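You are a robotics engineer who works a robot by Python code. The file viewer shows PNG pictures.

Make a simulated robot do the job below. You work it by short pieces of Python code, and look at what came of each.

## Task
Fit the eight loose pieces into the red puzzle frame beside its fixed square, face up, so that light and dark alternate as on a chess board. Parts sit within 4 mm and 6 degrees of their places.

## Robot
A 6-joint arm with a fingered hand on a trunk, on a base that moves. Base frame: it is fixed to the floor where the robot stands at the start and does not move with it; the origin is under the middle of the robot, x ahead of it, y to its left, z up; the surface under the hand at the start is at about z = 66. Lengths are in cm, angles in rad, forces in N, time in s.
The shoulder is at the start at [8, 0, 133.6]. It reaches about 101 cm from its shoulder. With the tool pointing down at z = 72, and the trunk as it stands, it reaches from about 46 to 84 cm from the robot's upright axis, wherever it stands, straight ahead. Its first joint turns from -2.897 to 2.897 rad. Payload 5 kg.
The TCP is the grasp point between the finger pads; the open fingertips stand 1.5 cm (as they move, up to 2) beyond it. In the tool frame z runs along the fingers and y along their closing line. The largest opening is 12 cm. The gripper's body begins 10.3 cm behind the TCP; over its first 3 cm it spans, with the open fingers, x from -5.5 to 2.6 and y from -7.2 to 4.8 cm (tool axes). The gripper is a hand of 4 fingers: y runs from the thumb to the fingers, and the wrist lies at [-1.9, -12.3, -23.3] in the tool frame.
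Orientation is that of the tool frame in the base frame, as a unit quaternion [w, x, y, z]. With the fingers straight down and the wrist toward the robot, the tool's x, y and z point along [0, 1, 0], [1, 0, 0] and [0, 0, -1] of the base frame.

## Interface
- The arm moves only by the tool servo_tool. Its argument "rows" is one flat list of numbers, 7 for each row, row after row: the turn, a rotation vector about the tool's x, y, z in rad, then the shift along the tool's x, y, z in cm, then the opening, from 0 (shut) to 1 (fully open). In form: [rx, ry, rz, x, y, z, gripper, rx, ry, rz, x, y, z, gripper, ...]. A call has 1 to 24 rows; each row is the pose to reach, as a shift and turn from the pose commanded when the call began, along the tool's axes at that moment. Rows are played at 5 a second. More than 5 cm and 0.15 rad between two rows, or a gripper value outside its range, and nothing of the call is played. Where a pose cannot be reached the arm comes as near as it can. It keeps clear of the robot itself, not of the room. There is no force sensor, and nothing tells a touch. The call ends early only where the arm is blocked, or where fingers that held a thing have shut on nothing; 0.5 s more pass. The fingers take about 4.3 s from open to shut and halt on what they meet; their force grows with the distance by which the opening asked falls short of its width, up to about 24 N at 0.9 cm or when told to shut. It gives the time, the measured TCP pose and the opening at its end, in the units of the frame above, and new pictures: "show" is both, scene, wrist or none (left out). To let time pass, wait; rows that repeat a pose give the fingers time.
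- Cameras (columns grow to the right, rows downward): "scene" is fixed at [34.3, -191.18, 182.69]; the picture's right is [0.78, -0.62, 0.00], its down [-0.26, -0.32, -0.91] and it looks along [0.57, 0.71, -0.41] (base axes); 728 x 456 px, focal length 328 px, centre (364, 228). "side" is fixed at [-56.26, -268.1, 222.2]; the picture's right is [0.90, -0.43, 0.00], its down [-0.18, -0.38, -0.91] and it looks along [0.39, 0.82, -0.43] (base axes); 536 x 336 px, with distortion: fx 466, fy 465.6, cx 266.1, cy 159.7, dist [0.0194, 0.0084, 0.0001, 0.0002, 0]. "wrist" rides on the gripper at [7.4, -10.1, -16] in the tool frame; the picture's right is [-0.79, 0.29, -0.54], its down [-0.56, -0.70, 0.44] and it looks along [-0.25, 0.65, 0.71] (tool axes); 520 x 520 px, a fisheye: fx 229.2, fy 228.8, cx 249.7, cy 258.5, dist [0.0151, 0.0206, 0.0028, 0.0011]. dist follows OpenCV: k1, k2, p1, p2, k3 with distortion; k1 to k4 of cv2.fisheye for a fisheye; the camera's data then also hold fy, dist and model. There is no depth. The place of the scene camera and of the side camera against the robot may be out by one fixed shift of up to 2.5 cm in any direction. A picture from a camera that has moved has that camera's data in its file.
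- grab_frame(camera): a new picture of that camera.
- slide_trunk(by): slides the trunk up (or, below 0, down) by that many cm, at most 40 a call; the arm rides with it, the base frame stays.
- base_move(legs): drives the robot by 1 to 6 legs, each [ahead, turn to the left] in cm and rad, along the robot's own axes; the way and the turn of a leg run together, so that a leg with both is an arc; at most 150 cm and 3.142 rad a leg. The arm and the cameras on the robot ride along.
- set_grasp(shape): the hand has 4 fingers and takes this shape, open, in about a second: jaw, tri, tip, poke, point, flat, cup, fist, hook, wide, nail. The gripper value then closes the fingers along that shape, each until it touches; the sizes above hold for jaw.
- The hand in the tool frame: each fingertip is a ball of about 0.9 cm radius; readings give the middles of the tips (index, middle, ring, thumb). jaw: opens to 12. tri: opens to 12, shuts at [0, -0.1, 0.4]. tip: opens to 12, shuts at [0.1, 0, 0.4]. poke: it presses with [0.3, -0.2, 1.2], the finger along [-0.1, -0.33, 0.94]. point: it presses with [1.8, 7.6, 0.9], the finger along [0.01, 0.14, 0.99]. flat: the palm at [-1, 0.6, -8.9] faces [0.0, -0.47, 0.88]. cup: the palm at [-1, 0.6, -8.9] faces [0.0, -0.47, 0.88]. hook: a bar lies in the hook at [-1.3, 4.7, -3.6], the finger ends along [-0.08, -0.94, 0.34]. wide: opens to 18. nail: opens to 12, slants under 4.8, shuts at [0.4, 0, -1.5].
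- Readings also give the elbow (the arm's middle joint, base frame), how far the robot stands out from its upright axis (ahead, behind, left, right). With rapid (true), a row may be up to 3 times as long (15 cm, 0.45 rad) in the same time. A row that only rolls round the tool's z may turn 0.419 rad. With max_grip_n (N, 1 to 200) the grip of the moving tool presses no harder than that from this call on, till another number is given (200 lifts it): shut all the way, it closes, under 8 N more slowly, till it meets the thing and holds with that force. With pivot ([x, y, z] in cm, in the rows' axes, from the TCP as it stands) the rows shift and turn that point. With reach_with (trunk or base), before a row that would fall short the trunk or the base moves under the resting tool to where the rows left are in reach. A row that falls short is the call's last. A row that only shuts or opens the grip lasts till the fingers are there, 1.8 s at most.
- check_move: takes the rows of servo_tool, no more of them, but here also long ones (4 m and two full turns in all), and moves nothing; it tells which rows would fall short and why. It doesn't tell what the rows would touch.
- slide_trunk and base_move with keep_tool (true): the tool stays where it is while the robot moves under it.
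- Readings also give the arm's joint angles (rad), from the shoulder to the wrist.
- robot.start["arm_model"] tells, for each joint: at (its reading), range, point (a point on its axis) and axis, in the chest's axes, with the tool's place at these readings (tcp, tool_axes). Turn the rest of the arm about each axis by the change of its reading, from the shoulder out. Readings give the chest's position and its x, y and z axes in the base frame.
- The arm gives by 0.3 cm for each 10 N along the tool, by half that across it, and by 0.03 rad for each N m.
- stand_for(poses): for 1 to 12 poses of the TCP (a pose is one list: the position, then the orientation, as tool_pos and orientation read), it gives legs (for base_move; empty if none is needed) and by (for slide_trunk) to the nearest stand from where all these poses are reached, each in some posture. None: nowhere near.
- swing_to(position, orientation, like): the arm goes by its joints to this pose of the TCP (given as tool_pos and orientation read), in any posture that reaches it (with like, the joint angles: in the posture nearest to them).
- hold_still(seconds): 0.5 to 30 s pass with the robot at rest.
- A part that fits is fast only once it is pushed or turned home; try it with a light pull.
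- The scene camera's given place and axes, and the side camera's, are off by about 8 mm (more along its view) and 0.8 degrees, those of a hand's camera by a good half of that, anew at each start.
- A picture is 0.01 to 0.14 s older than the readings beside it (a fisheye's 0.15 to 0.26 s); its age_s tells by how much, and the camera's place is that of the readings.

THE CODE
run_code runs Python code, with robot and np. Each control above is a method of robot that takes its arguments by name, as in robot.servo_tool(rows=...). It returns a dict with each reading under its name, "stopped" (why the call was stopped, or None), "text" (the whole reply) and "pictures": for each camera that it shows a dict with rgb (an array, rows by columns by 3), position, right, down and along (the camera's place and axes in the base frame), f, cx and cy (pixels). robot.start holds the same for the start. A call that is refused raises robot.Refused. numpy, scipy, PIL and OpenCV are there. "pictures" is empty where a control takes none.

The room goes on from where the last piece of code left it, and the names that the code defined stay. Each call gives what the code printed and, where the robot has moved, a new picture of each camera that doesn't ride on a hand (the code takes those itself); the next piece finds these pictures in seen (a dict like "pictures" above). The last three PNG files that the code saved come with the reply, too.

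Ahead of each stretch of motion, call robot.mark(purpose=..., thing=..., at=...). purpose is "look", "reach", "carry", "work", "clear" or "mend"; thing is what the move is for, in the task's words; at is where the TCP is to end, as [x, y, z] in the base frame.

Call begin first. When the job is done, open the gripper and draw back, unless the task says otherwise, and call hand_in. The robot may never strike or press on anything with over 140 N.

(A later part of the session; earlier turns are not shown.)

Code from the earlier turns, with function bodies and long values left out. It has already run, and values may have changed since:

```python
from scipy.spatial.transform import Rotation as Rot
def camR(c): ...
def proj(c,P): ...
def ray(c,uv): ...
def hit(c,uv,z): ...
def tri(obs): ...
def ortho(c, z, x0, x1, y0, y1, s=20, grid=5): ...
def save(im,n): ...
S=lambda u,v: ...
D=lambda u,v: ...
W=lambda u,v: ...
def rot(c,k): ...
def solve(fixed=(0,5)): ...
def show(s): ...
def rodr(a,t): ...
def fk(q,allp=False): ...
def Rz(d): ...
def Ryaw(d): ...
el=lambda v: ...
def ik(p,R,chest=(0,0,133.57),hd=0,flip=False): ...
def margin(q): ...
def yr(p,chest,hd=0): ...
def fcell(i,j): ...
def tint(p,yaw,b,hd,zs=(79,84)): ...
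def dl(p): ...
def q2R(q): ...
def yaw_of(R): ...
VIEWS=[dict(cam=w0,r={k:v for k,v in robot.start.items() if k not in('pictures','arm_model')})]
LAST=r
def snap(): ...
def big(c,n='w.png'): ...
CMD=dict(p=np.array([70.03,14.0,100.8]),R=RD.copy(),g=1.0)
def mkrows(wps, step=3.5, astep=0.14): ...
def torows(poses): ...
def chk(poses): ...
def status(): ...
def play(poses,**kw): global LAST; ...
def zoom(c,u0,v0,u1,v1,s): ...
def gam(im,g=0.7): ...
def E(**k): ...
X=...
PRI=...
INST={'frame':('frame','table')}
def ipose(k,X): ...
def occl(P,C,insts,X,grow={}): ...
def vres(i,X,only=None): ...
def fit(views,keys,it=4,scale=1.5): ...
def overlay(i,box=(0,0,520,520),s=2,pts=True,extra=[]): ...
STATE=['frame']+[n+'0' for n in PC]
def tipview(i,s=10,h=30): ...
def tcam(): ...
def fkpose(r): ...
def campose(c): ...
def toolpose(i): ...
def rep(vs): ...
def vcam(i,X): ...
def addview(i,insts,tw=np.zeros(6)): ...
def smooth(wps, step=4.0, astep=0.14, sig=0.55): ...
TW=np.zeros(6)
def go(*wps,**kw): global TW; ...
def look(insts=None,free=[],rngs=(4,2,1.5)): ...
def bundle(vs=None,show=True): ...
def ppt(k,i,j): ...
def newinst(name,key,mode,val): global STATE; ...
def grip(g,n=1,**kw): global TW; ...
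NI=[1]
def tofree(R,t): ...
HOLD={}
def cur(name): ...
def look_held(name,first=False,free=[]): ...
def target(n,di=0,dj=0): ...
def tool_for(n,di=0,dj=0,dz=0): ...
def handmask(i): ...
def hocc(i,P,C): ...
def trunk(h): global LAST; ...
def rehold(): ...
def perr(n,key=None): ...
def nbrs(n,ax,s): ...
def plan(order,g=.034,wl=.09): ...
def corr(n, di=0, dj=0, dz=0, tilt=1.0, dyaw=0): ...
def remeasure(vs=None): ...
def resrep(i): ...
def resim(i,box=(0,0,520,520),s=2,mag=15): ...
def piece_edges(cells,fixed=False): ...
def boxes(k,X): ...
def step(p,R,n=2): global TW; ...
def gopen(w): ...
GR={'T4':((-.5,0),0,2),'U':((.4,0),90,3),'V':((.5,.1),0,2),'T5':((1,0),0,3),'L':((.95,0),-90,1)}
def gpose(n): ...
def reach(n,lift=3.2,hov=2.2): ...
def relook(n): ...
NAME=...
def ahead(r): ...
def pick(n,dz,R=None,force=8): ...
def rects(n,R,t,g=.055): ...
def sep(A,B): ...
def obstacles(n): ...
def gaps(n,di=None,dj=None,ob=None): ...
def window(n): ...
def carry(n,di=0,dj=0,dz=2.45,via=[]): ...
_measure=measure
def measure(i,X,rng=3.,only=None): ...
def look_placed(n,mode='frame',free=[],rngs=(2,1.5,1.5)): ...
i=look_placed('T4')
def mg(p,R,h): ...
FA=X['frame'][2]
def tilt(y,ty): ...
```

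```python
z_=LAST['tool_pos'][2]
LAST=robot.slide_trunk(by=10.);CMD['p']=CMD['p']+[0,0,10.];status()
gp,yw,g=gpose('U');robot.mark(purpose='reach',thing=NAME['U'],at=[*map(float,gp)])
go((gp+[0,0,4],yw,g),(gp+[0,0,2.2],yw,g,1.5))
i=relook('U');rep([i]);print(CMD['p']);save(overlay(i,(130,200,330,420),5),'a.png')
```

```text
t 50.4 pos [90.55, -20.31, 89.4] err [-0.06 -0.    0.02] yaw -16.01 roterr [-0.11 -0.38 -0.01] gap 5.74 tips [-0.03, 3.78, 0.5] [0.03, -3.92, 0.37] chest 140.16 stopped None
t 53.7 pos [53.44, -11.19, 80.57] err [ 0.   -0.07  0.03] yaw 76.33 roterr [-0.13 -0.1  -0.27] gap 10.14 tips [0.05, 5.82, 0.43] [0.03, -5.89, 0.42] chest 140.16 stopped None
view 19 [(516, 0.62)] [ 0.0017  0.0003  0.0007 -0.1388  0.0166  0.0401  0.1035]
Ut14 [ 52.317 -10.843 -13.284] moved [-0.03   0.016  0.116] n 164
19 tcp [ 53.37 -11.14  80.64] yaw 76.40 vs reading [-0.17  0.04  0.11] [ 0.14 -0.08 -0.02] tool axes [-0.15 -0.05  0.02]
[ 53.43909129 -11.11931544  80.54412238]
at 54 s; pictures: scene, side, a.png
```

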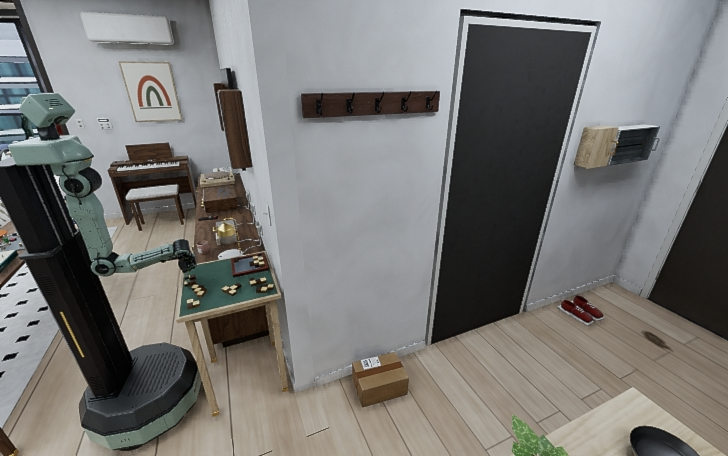

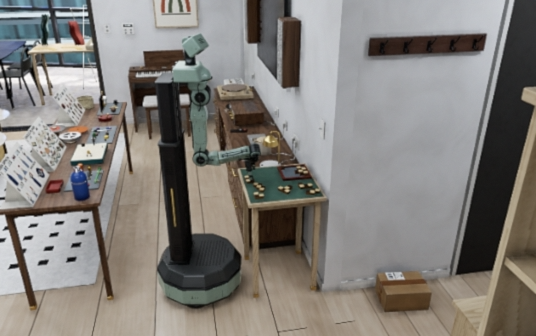

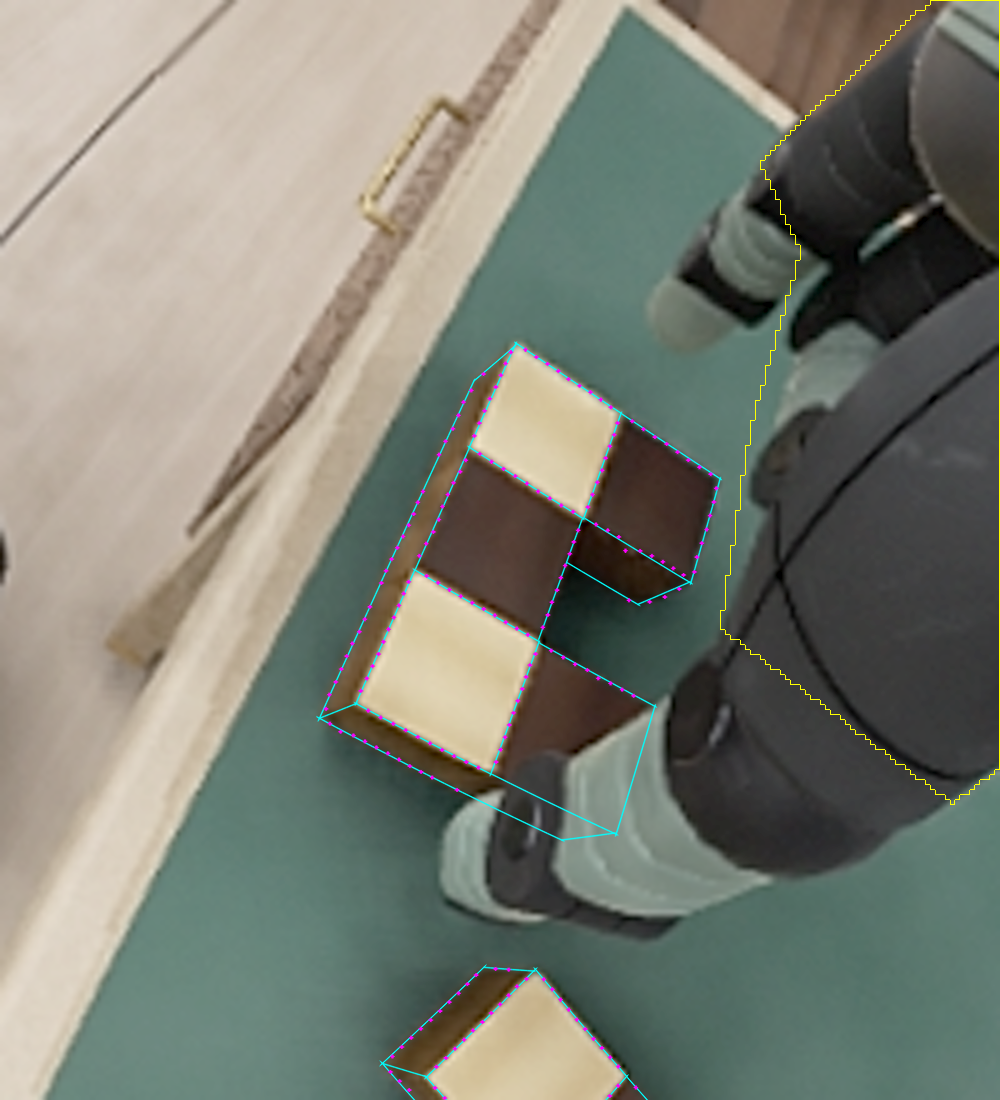

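```python
def look_held(name,first=False,free=[],tight=False):
    NI[0]+=1;key=name+'h%d'%NI[0]
    if first: R,t=ipose(cur(name),X)
    else:
        Rt=q2R(LAST['orientation']);R=Rt@HOLD['R'];t=Rt@HOLD['t']+LAST['tool_pos']
    newinst(name,key,'free',tofree(R,t))
    snap();i=len(VIEWS)-1;addview(i,STATE,TW);VIEWS[i]['cmd']=dict(CMD);VIEWS[i]['skip']=[key]
    for rg in(4,2,1.5): measure(i,X,rg);sd_,st=fit([i],['v%d'%i]+free,scale=rg)
    VIEWS[i]['skip']=[]
    if not first: p,Rt=toolpose(i);X[key]=np.array(tofree(Rt@HOLD['R'],Rt@HOLD['t']+p))
    PRI[key]=(X[key].copy(),np.array([.5,.5,3,.06,1,1]) if first else np.array([.1,.1,1,.06,1,1])*(.3 if tight else 1))
    for rg in((4,3,1.5,1.5) if first else (1.5,1.5,1.5)): measure(i,X,rg,[key]);sd_,st=fit([i],['v%d'%i,key]+free,scale=max(rg,1.5))
    p,Rt=toolpose(i);R,t=ipose(key,X);HOLD.update(R=Rt.T@R,t=Rt.T@(t-p),key=key,view=i)
    print('view',i,st,{k:round(1.48*float(np.median(abs(vres(i,X,[k])))),2) for k in VIEWS[i]['obs']})
    print(key,X[key].round(3),'n',len(VIEWS[i]['obs'][key]['K']),'in tool: top',(HOLD['t']+HOLD['R'][:,2]*X['dims'][2]).round(3),'normal',np.degrees(HOLD['R'][:2,2]).round(2),'yaw %.2f'%((X[key][2]-yaw_of(Rt)+180)%360-180),'tcp-cmd',(p-CMD['p']).round(3),np.degrees(Rot.from_matrix(Rt@CMD['R'].T).as_rotvec()).round(2))
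    return i
i=pick('U',-.08);save(overlay(i,(170,230,330,400),6),'a.png')
```

```text
t 55.1 pos [53.51, -11.16, 78.27] err [ 0.05 -0.05  0.01] yaw 76.90 roterr [-0.11  0.01  0.19] gap 10.14 tips [0.05, 5.82, 0.43] [0.03, -5.89, 0.42] chest 140.16 stopped None
view 20 [(436, 0.58)] [ 0.0016  0.0017  0.0003 -0.1661  0.0015  0.0379  0.1993]
Ut15 [ 52.321 -10.829 -13.36 ] moved [ 0.004  0.014 -0.075] n 139
t 57.0 pos [53.51, -11.16, 78.29] err [ 0.05 -0.05  0.03] yaw 76.90 roterr [-0.11  0.01  0.19] gap 8.42 tips [0.04, 5.1, 0.7] [-0.03, -4.56, 0.44] chest 140.16 stopped None
view 21 [(430, 0.62)] {'frame': 0.43, 'W0': 0.57, 'T50': 1.19, 'L0': 0.92, 'T4p13': 0.81, 'Uh16': 0.62}
Uh16 [ 5.2371e+01 -1.0647e+01 -1.3431e+01  7.6420e+01 -2.9300e-01 -2.0000e-02] n 131 in tool: top [ 1.043  0.27  -0.092] normal [0.13 0.22] yaw -90.30 tcp-cmd [-0.133 -0.024 -0.002] [-0.05  0.05  0.15]
at 57 s; pictures: scene, side, a.png
```

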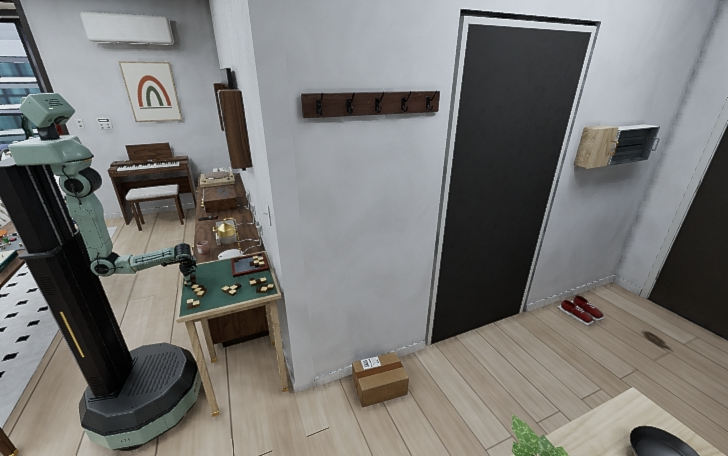

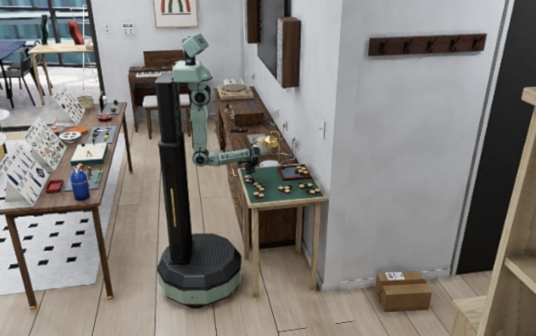

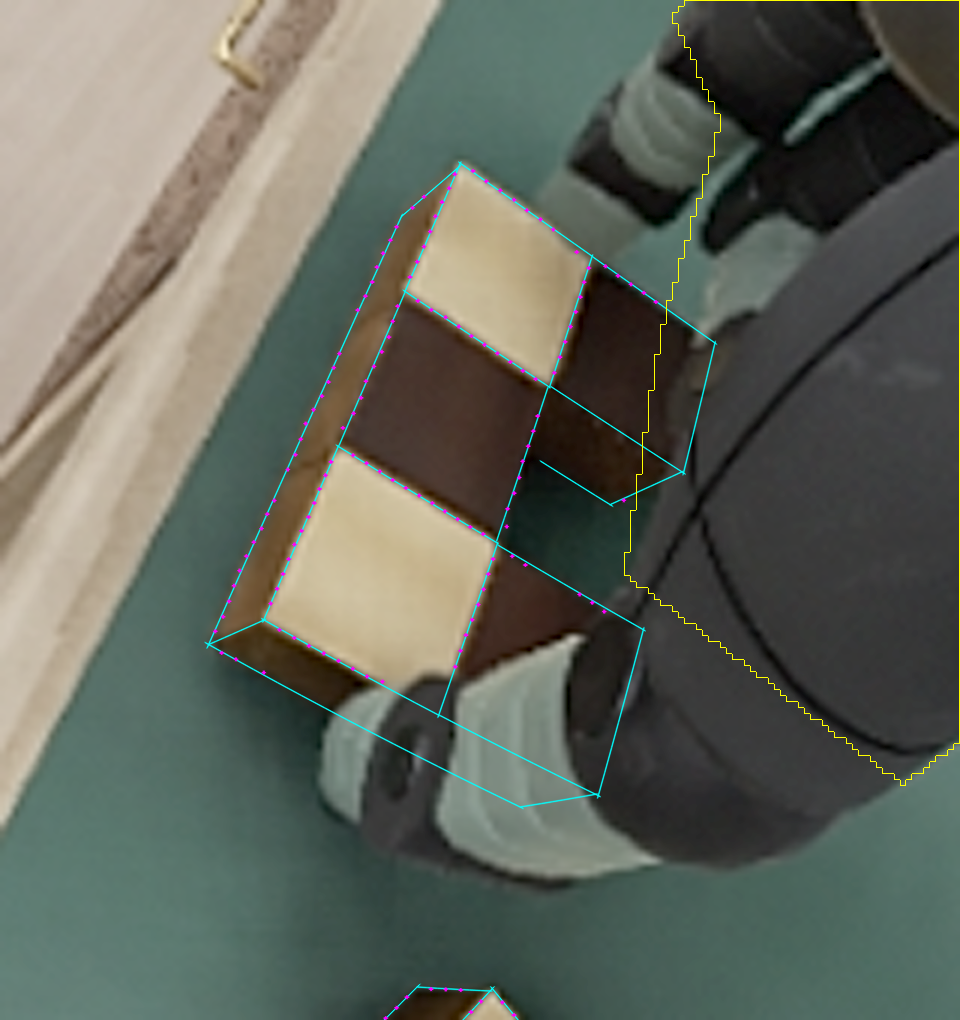

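```python
bundle(show=False);rehold();print(perr('F'),perr('T4'));window('U')
i=carry('U',.02,.02);save(overlay(i,(100,180,360,440),4),'a.png')
```

```text
[ 0.029 -0.045  0.     0.     0.    -0.145] [0.014 0.    0.    0.    0.    0.306]
U best 0.089 i [-0.06  0.12] j [-0.14  0.12]
t 61.0 pos [91.57, -10.03, 81.41] err [-0.04  0.03 -0.04] yaw -15.11 roterr [-0.23 -0.05  0.01] gap 8.15 tips [-0.03, 5.11, 0.47] [-0.03, -4.56, 0.44] chest 140.16 stopped None
view 22 [(549, 0.57)] {'frame': 0.59, 'T50': 0.58, 'L0': 0.51, 'S0': 0.69, 'Fp6': 0.4, 'Uh17': 0.55}
Uh17 [  92.151   -9.122 -105.401   79.724   -0.679   -0.359] n 151 in tool: top [ 1.135  0.258 -0.081] normal [ 0.42 -0.21] yaw -90.22 tcp-cmd [-0.017 -0.069  0.133] [-0.24 -0.01 -0.06]
err [ 0.024 -0.02   2.596 -0.559 -0.527  0.026] {'far': 0.099, 'left': 0.143, 'F': 0.093}
at 61 s; pictures: scene, side, a.png
```

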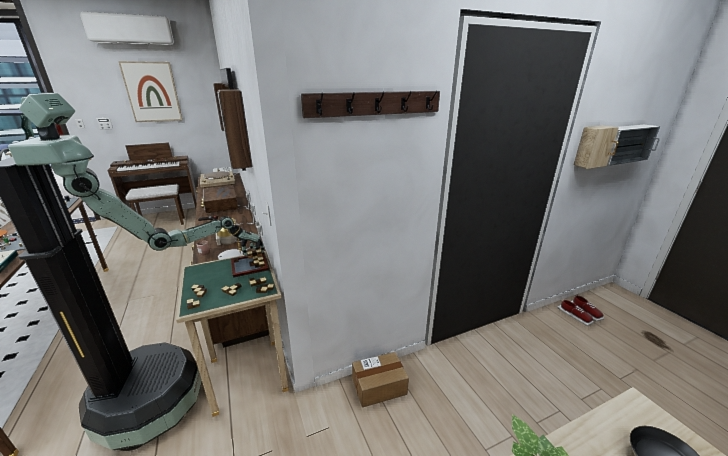

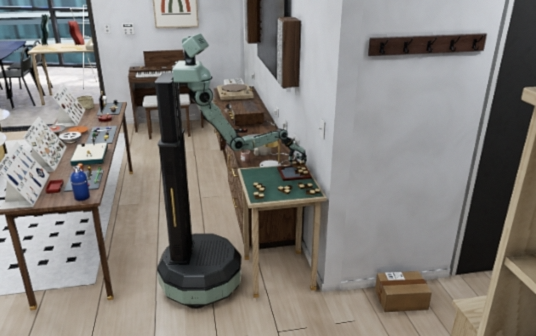

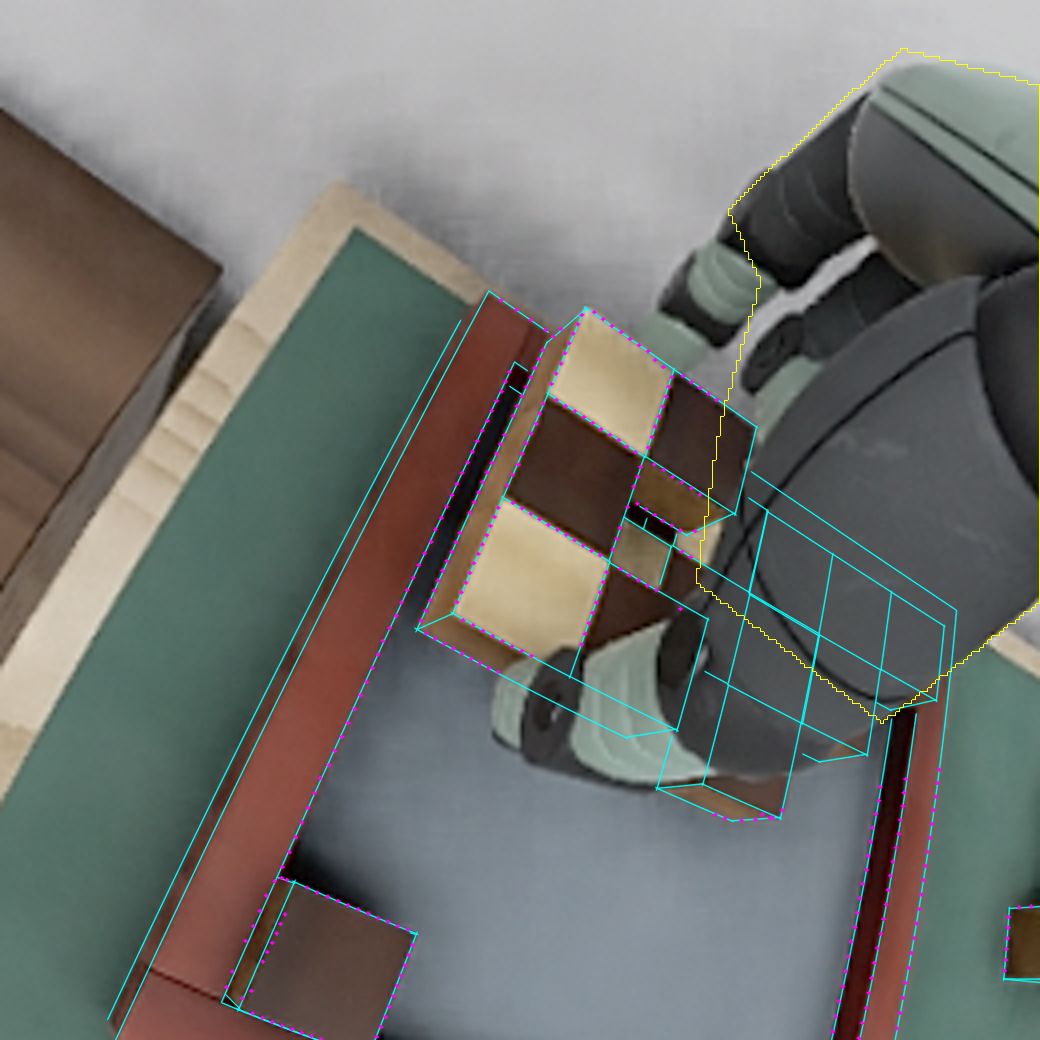

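```python
def same_hold(R,t): 
    d=np.linalg.norm(HOLD['t']-t);a=np.degrees(Rot.from_matrix(HOLD['R']@R.T).magnitude());print('hold change %.3f cm %.2f deg'%(d,a));return d<.1 and a<1.
def insert(n,di,dj,dz,mid=1.4):
    R,t=HOLD['R'],HOLD['t']
    p1,R1=corr(n,di,dj,2.25,tilt=.7);p2,R2=corr(n,di,dj,mid,tilt=.7)
    go((p1,R1,None,.5),(p2,R2,None,.5))
    i=look_held(n);gp=gaps(n);print('err',perr(n),gp)
    if dz is None or not same_hold(R,t) or min(gp.values())<.02 or LAST['stopped']: return i
    step(*corr(n,di,dj,dz,tilt=.4),n=4)
    i=look_held(n);print('err',perr(n),gaps(n));same_hold(R,t);return i
i=insert('U',.025,.01,.55);save(overlay(i,(150,220,350,420),5),'a.png')
```

```text
t 62.1 pos [91.59, -10.1, 80.34] err [-0.04 -0.06  0.09] yaw -15.27 roterr [-0.32  0.14 -0.13] gap 8.15 tips [-0.03, 5.11, 0.47] [-0.03, -4.56, 0.44] chest 140.16 stopped None
view 23 [(512, 0.65)] {'frame': 0.66, 'T50': 0.55, 'L0': 0.81, 'S0': 0.62, 'Fp6': 0.66, 'Uh18': 0.65}
Uh18 [ 9.21090e+01 -9.10300e+00 -1.05414e+02  7.85450e+01 -1.96000e-01
  5.30000e-02] n 147 in tool: top [ 1.128  0.26  -0.078] normal [ 0.26 -0.18] yaw -90.24 tcp-cmd [-0.062 -0.073  0.149] [-0.4   0.16 -0.03]
err [-2.200e-02 -1.300e-02  1.409e+00 -2.030e-01 -1.000e-03  1.300e-02] {'far': 0.146, 'left': 0.137, 'F': 0.048}
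hold change 0.003 cm 0.17 deg
t 63.2 pos [91.77, -10.09, 79.52] err [ 0.09 -0.05  0.13] yaw -15.11 roterr [-0.03 -0.13  0.05] gap 8.11 tips [-0.03, 5.11, 0.47] [-0.01, -4.74, 0.39] chest 140.16 stopped None
view 24 [(477, 0.63)] {'frame': 0.62, 'T50': 0.51, 'L0': 0.64, 'S0': 0.65, 'Fp6': 0.69, 'Uh19': 0.67}
Uh19 [  92.22    -9.081 -105.378   77.623    0.211   -0.331] n 112 in tool: top [ 1.126  0.259 -0.067] normal [ 0.18 -0.26] yaw -90.23 tcp-cmd [-0.013 -0.071  0.088] [-0.12 -0.1   0.01]
err [ 0.08   0.036  0.478  0.291 -0.263  0.049] {'far': 0.042, 'left': 0.085, 'F': 0.062}
hold change 0.014 cm 0.24 deg
at 63 s; pictures: scene, side, a.png
```

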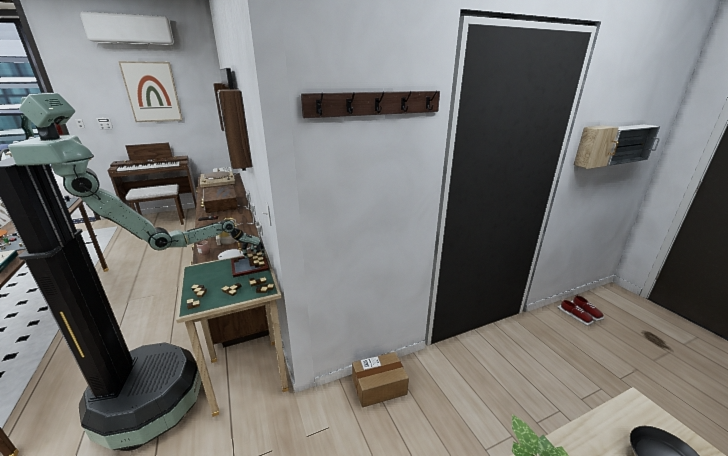

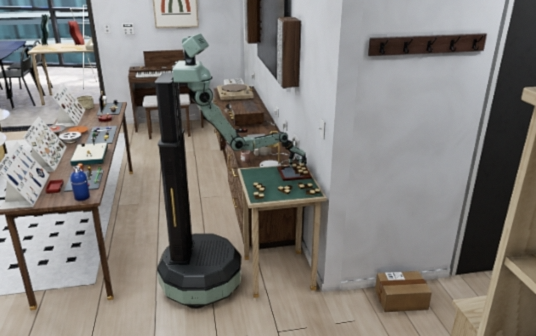

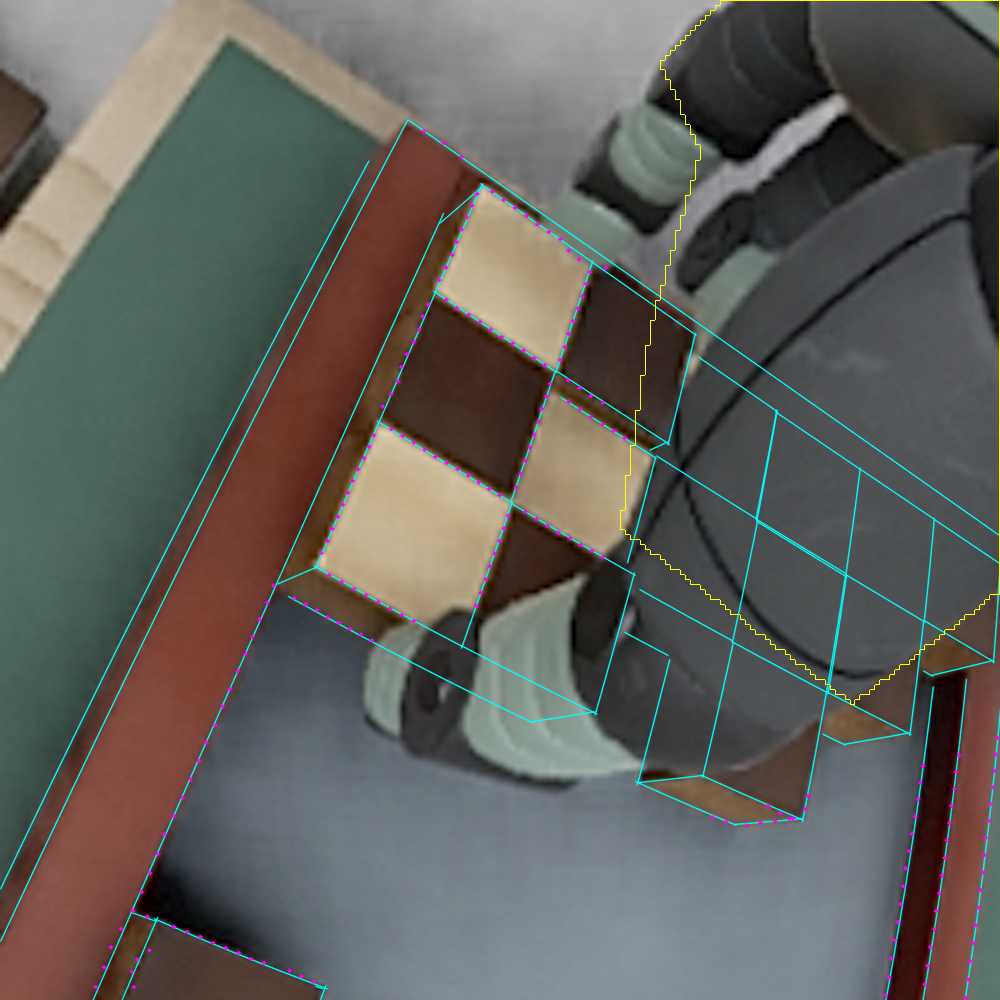

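```python
robot.mark(purpose='clear',thing=NAME['U'],at=[*map(float,CMD['p'][:2]),82.6])
grip(gopen(8.9))
i=look_placed('U');print(gaps('U'));save(overlay(i,(150,220,350,420),5),'a.png')
GR['V']=((.5,.24),0,2)
def flat_ok(n,i):
    k=cur(n);return len(VIEWS[i]['obs'][k]['K'])>40 and 1.48*np.median(abs(vres(i,X,[k])))<1.1 and abs(perr(n)[:2]).max()<.25
if flat_ok('U',i):
    i=reach('V');save(overlay(i,(130,200,330,420),5),'b.png')
```

```text
t 64.7 pos [91.76, -10.09, 79.55] err [ 0.08 -0.05  0.16] yaw -15.11 roterr [-0.03 -0.13  0.05] gap 9.3 tips [0.0, 5.44, 0.53] [0.03, -5.51, 0.41] chest 140.16 stopped None
view 25 [(502, 0.7)] [-0.001  -0.0003 -0.0008 -0.0938 -0.0579 -0.0234  0.05  ]
Up20 [ 0.073 -0.097  0.     0.     0.     0.292] n 88 res 0.77
{'far': 0.036, 'left': 0.201, 'F': 0.047}
t 68.8 pos [49.9, -34.75, 80.68] err [-0.03 -0.01  0.16] yaw -14.06 roterr [ 0.    0.   -0.32] gap 6.96 tips [0.01, 4.41, 0.5] [0.07, -4.46, 0.5] chest 140.16 stopped None
view 26 [(709, 0.58)] [-5.000e-04 -1.000e-04  1.900e-03 -3.650e-02 -9.800e-03  1.690e-02
  1.263e-01]
Vt21 [ 48.41  -35.046 -13.614] moved [-0.002  0.01   0.121] n 112
at 69 s; pictures: scene, side, a.png, b.png
```

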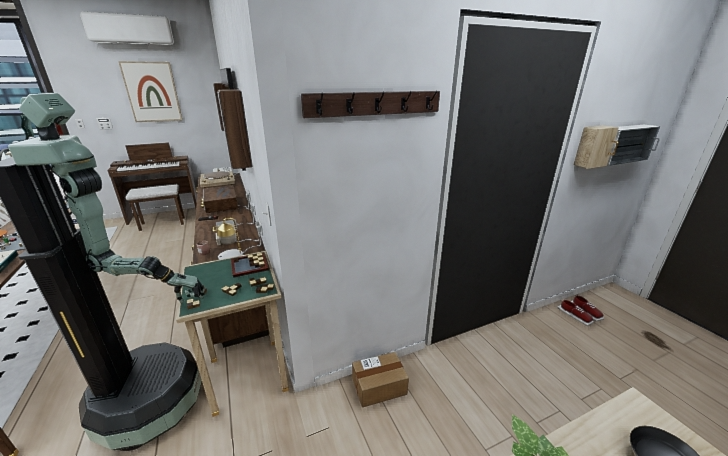

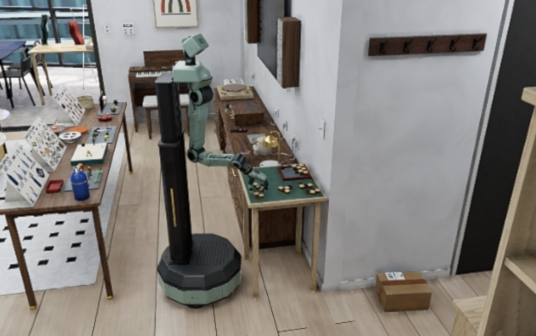

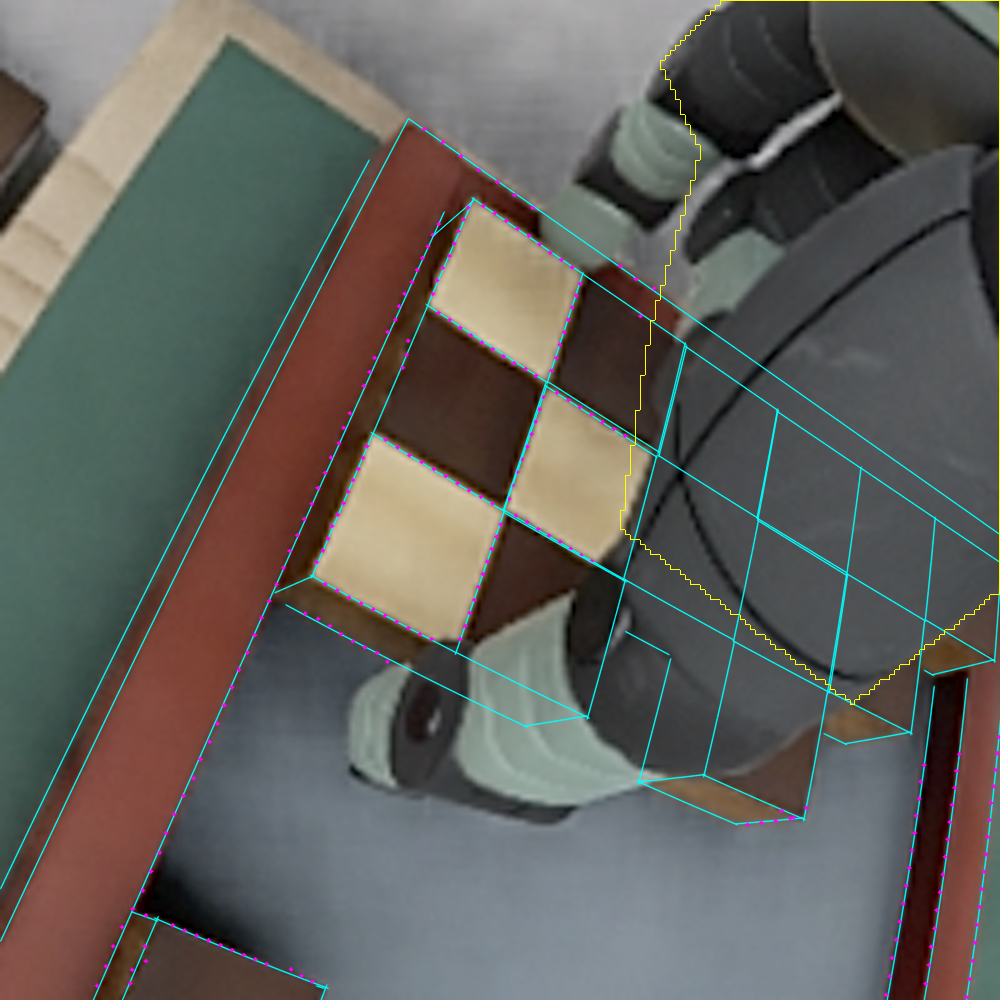

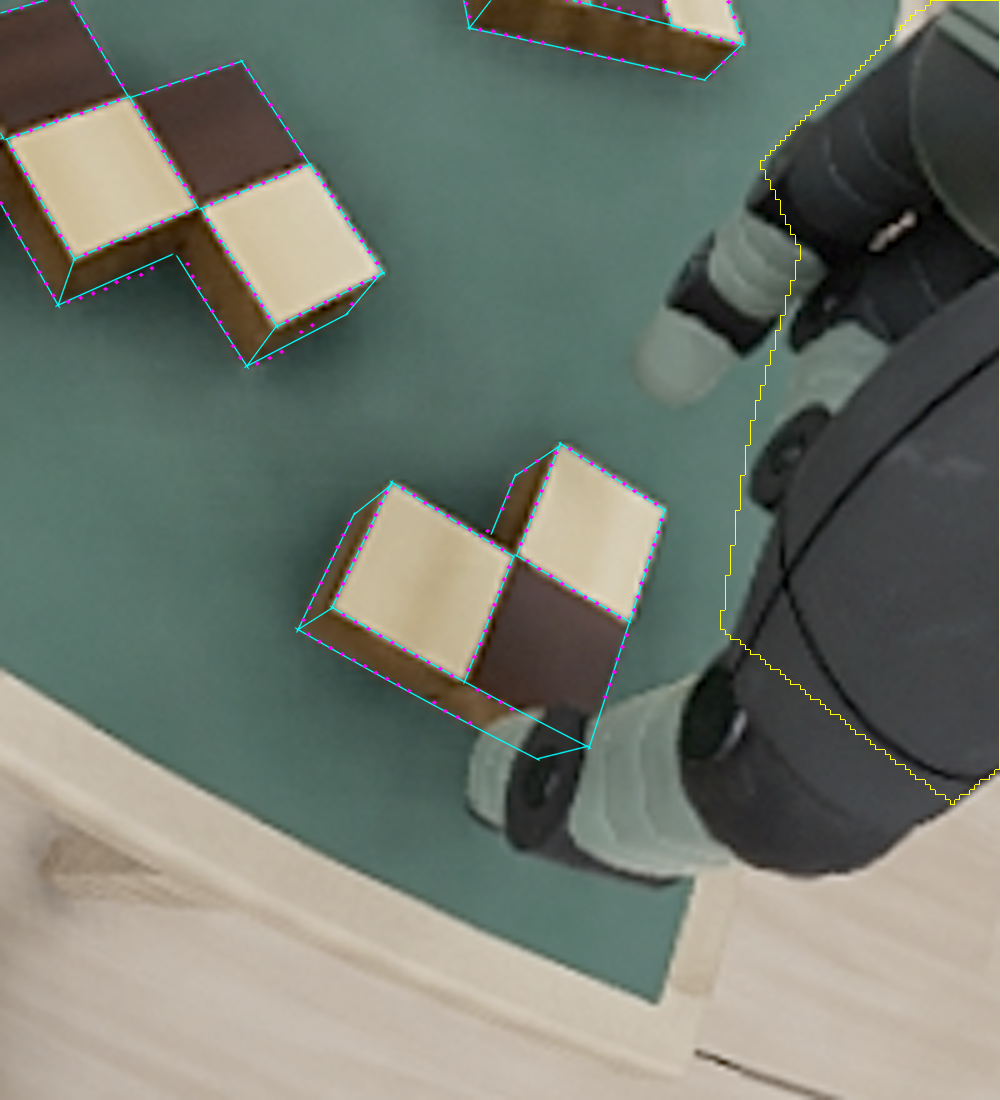

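```python
i=pick('V',-.03);save(overlay(i,(170,230,330,400),6),'a.png')
def held_ok(w): 
    ft=LAST['fingertips'];return CMD['g']==0 and abs(ft[0][1]-ft[3][1]-(w*2.8+1.3))<.4 and abs(X[HOLD['key']][4:]).max()<2 and not LAST['stopped']
if held_ok(2):
    window('V');i=carry('V',.08,-.08);save(overlay(i,(60,140,360,480),3),'b.png')
```

```text
t 70.1 pos [49.9, -34.8, 78.53] err [-0.02 -0.03  0.24] yaw -13.49 roterr [0.   0.   0.13] gap 6.96 tips [0.01, 4.41, 0.5] [0.07, -4.46, 0.5] chest 140.16 stopped None
view 27 [(763, 0.59)] [-0.0013  0.0011  0.0007 -0.0151 -0.0293  0.0155  0.1093]
Vt22 [ 48.417 -35.042 -13.6  ] moved [0.007 0.004 0.014] n 120
t 71.8 pos [49.9, -34.8, 78.53] err [-0.02 -0.03  0.24] yaw -13.49 roterr [0.   0.   0.13] gap 5.02 tips [0.07, 3.29, 0.42] [0.02, -3.57, 0.28] chest 140.15 stopped None
view 28 [(746, 0.63)] {'frame': 0.59, 'W0': 0.53, 'T50': 0.75, 'L0': 0.64, 'S0': 0.74, 'Fp6': 0.85, 'T4p13': 0.53, 'Up20': 0.85, 'Vh23': 0.62}
Vh23 [ 4.8271e+01 -3.5017e+01 -1.3352e+01  7.6393e+01 -6.2000e-02 -2.1800e-01] n 108 in tool: top [-0.595 -1.517  0.122] normal [-0.08 -0.24] yaw 0.11 tcp-cmd [-0.04  -0.019  0.157] [-0.08  0.03  0.15]
V best 0.420 i [-0.12  0.3 ] j [-0.3   0.12]
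t 75.7 pos [83.1, -8.1, 81.78] err [-0.08 -0.06  0.14] yaw 74.26 roterr [-0.12 -0.17 -0.2 ] gap 4.92 tips [0.07, 3.29, 0.42] [0.05, -3.56, 0.33] chest 140.16 stopped None
view 29 [(449, 0.65)] {'frame': 0.8, 'Fp6': 0.57, 'T4p13': 0.63, 'Up20': 0.7, 'Vh24': 0.58}
Vh24 [83.292 -9.724 74.195 79.696 -0.683 -0.442] n 108 in tool: top [-0.591 -1.502  0.109] normal [0.33 0.13] yaw -0.21 tcp-cmd [-0.068 -0.057  0.087] [-0.22 -0.14 -0.06]
err [ 0.051 -0.151  2.538 -0.539 -0.609 -0.377] {'near': 0.161, 'left': 0.273, '#': 0.175}
at 76 s; pictures: scene, side, a.png, b.png
```

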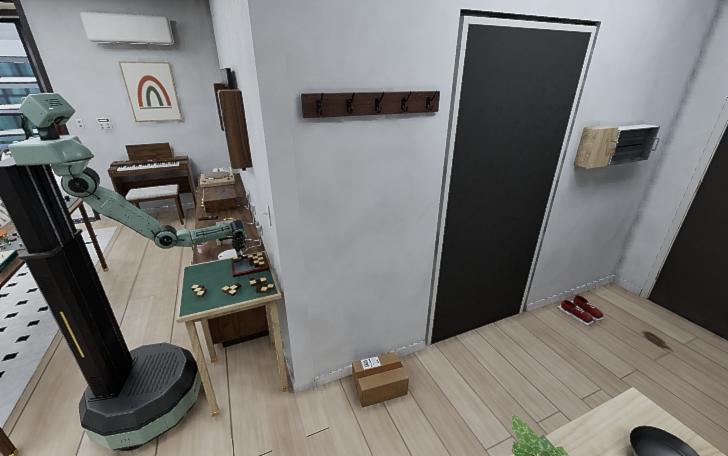

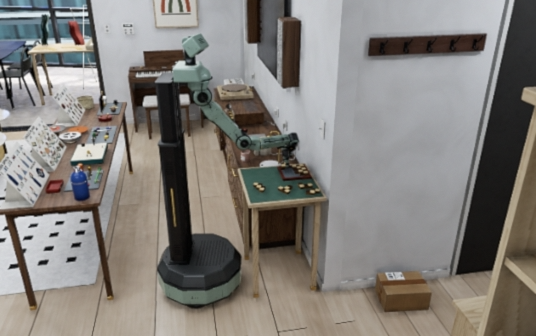

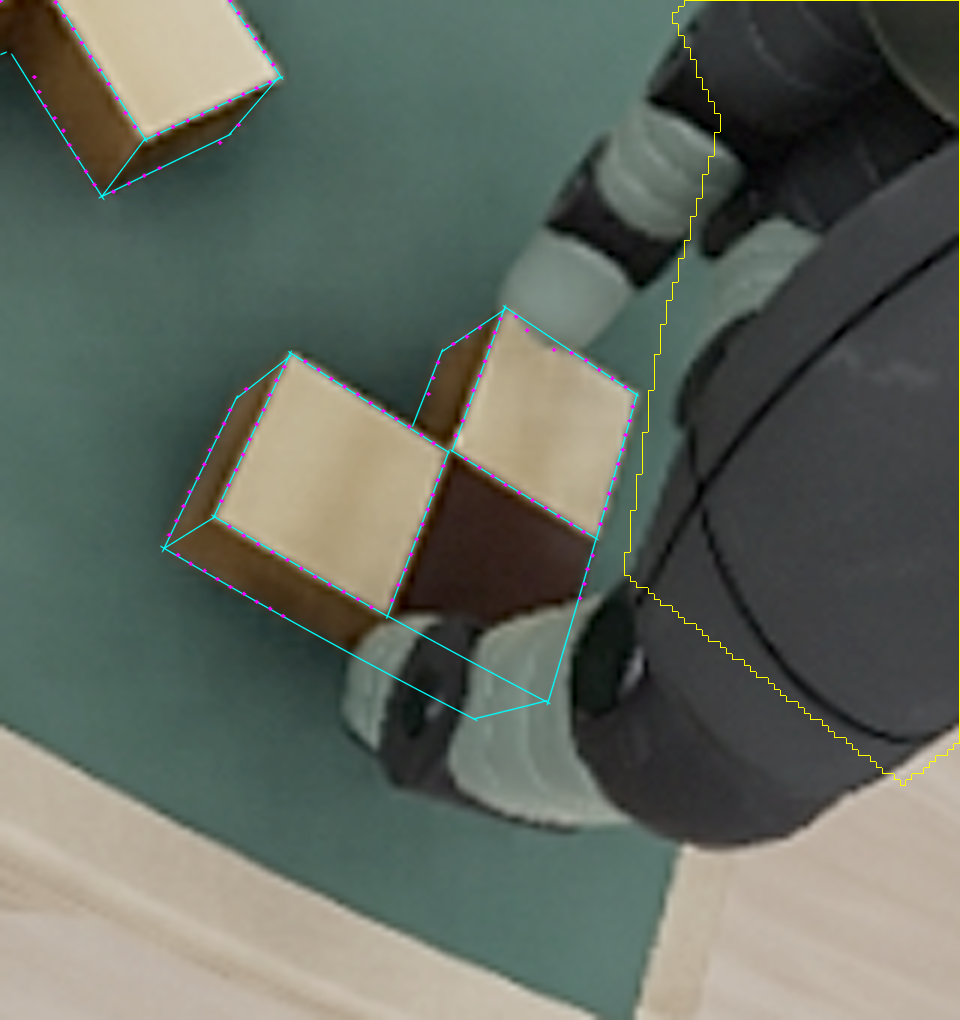

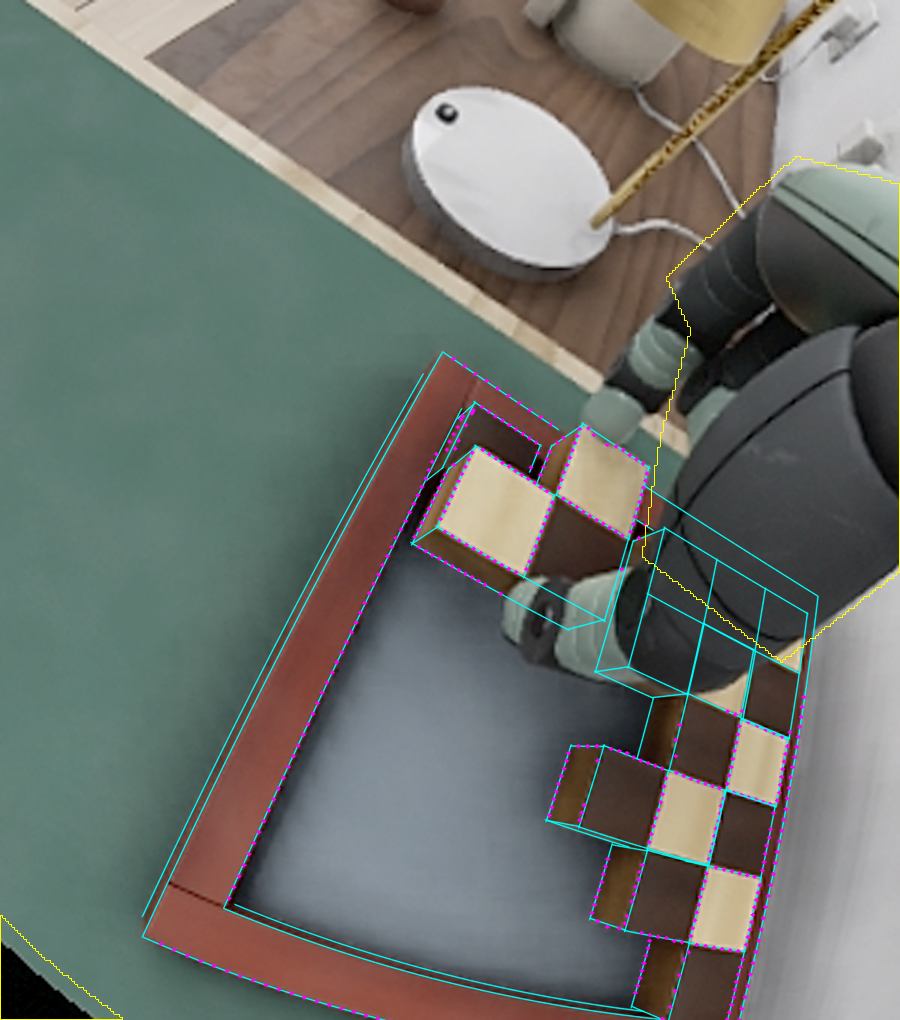

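```python
bundle();rehold();print([(n,perr(n)) for n in('F','T4','U','V')])
R,t=HOLD['R'],HOLD['t']
go((*corr('V',.04,-.04,2.,tilt=.7),None,.6),(*corr('V',.02,-.02,.9,tilt=.7),None,.6),(*corr('V',-.04,.04,.32,tilt=.7),None,.5))
i=look_held('V');print('err',perr('V'),gaps('V'));same_hold(R,t);save(overlay(i,(150,220,350,420),5),'a.png')
```

```text
dims [2.79890e+00 3.33000e-02 1.93510e+00 8.47250e+00 1.00104e+01 1.81110e+00
 7.59800e-01 5.89000e-02 1.65000e-02 5.90000e-03 3.28000e-02 3.81000e-02] [0.0015 0.0014 0.0046 0.0045 0.0052 0.0063 0.0062 0.0021 0.0012 0.0044
 0.0107 0.0014]
z0 [76.3813] [0.0295]
he [-0.0049  0.0039 -0.0044 -0.1884 -0.1251  0.1098] [0.0007 0.0006 0.0004 0.0201 0.0177 0.0255]
frame [ 86.2369 -14.7185 -15.4198] [0.0128 0.0128 0.0298]
[('F', array([ 0.031, -0.047,  0.   ,  0.   ,  0.   , -0.154])), ('T4', array([ 0.02 , -0.009,  0.   ,  0.   ,  0.   ,  0.18 ])), ('U', array([ 0.074, -0.094,  0.   ,  0.   ,  0.   ,  0.296])), ('V', array([ 0.05 , -0.151,  2.535, -0.548, -0.639, -0.38 ]))]
t 77.5 pos [83.22, -7.94, 79.51] err [ 0.07 -0.1   0.08] yaw 74.94 roterr [-0.32 -0.07  0.1 ] gap 4.86 tips [0.07, 3.29, 0.42] [0.05, -3.56, 0.33] chest 140.16 stopped None
view 30 [(451, 0.67)] {'frame': 0.75, 'Fp6': 0.52, 'T4p13': 0.74, 'Vh25': 0.68}
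Vh25 [83.341 -9.511 75.065 77.505 -0.396 -0.275] n 85 in tool: top [-0.633 -1.495  0.121] normal [0.54 0.13] yaw 0.15 tcp-cmd [-0.042 -0.046  0.132] [-0.37 -0.11  0.07]
err [ 0.014  0.044  0.353 -0.31  -0.37   0.485] {'near': 0.142, 'left': 0.068, '#': 0.08}
hold change 0.039 cm 0.38 deg
at 78 s; pictures: scene, side, a.png
```

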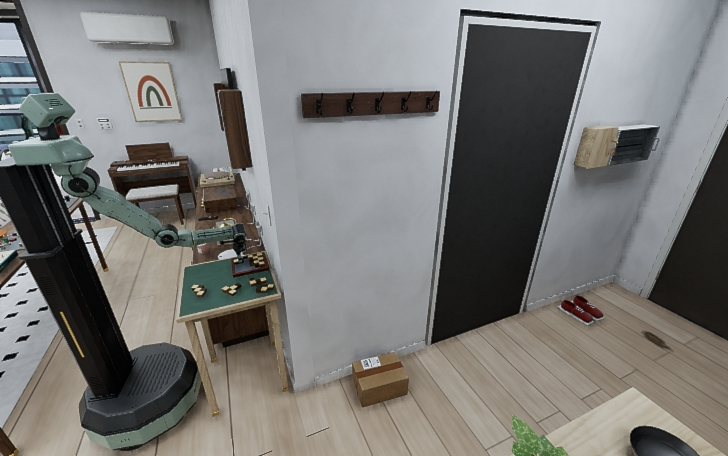

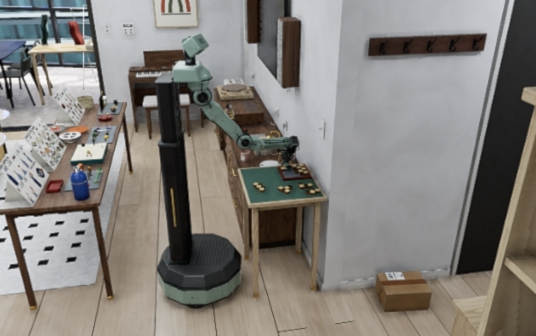

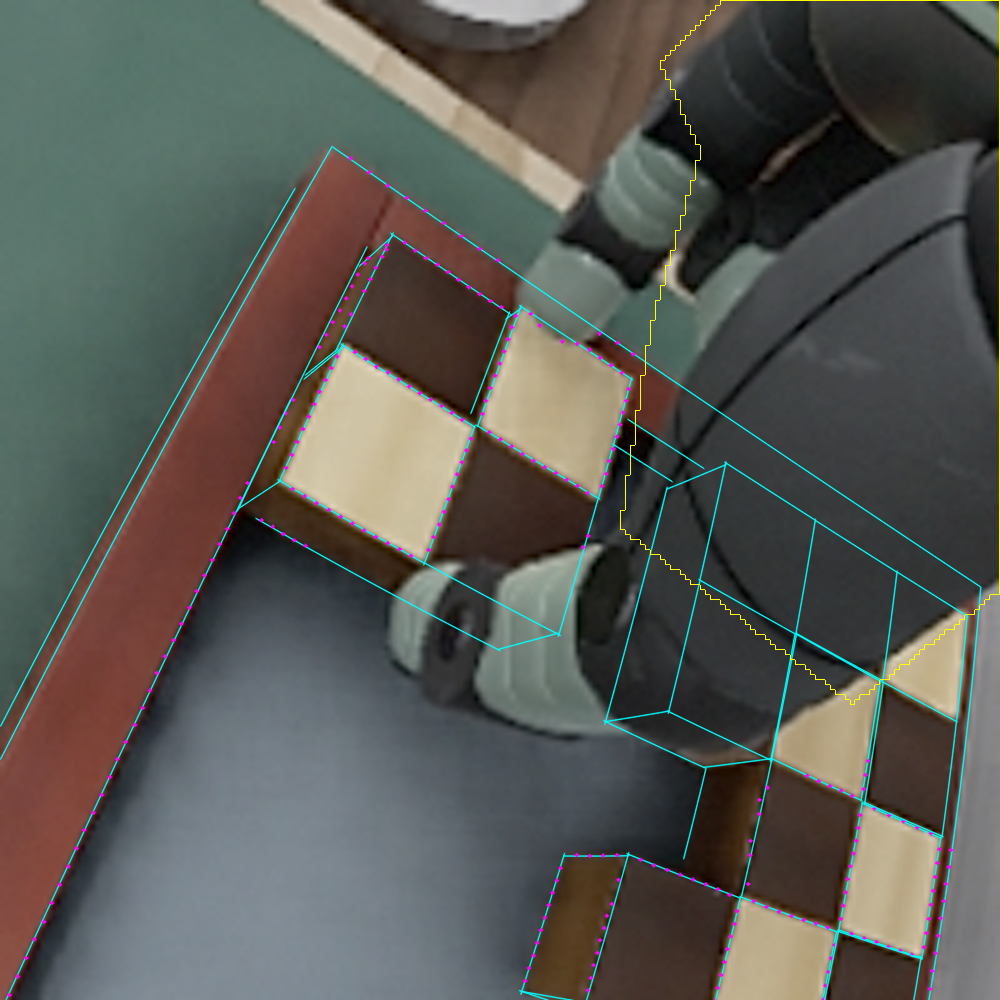

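```python
def release(n,w):
    robot.mark(purpose='clear',thing=NAME[n],at=[*map(float,CMD['p']+[0,0,3.2])])
    grip(gopen(w*2.8+.2));i=look_placed(n);print(gaps(n));save(overlay(i,(130,220,330,420),5),'a.png');return flat_ok(n,i)
if release('V',2):
    i=reach('T5');save(overlay(i,(130,200,330,420),5),'b.png')
```

```text
t 79.0 pos [83.23, -7.94, 79.55] err [ 0.08 -0.1   0.12] yaw 74.94 roterr [-0.45 -0.17  0.1 ] gap 5.87 tips [0.07, 3.82, 0.52] [-0.02, -3.96, 0.36] chest 140.16 stopped None
view 31 [(446, 0.6)] [ 0.0007  0.0005 -0.0003 -0.0488 -0.0185 -0.0458  0.05  ]
Vp26 [0.042 0.034 0.    0.    0.    0.518] n 87 res 0.58
{'near': 0.169, 'left': 0.076, '#': 0.091}
t 82.1 pos [70.19, -34.02, 80.61] err [-0.06 -0.13  0.09] yaw 20.36 roterr [-0.09  0.07 -0.14] gap 10.04 tips [0.07, 5.8, 0.5] [0.07, -5.91, 0.38] chest 140.16 stopped None
view 32 [(693, 0.76)] [ 0.0001  0.0014  0.0002  0.0068  0.0335 -0.0051  0.0509]
T5t27 [ 67.661 -34.889  20.549] moved [ 0.028 -0.02   0.049] n 163
at 82 s; pictures: scene, side, a.png, b.png
```

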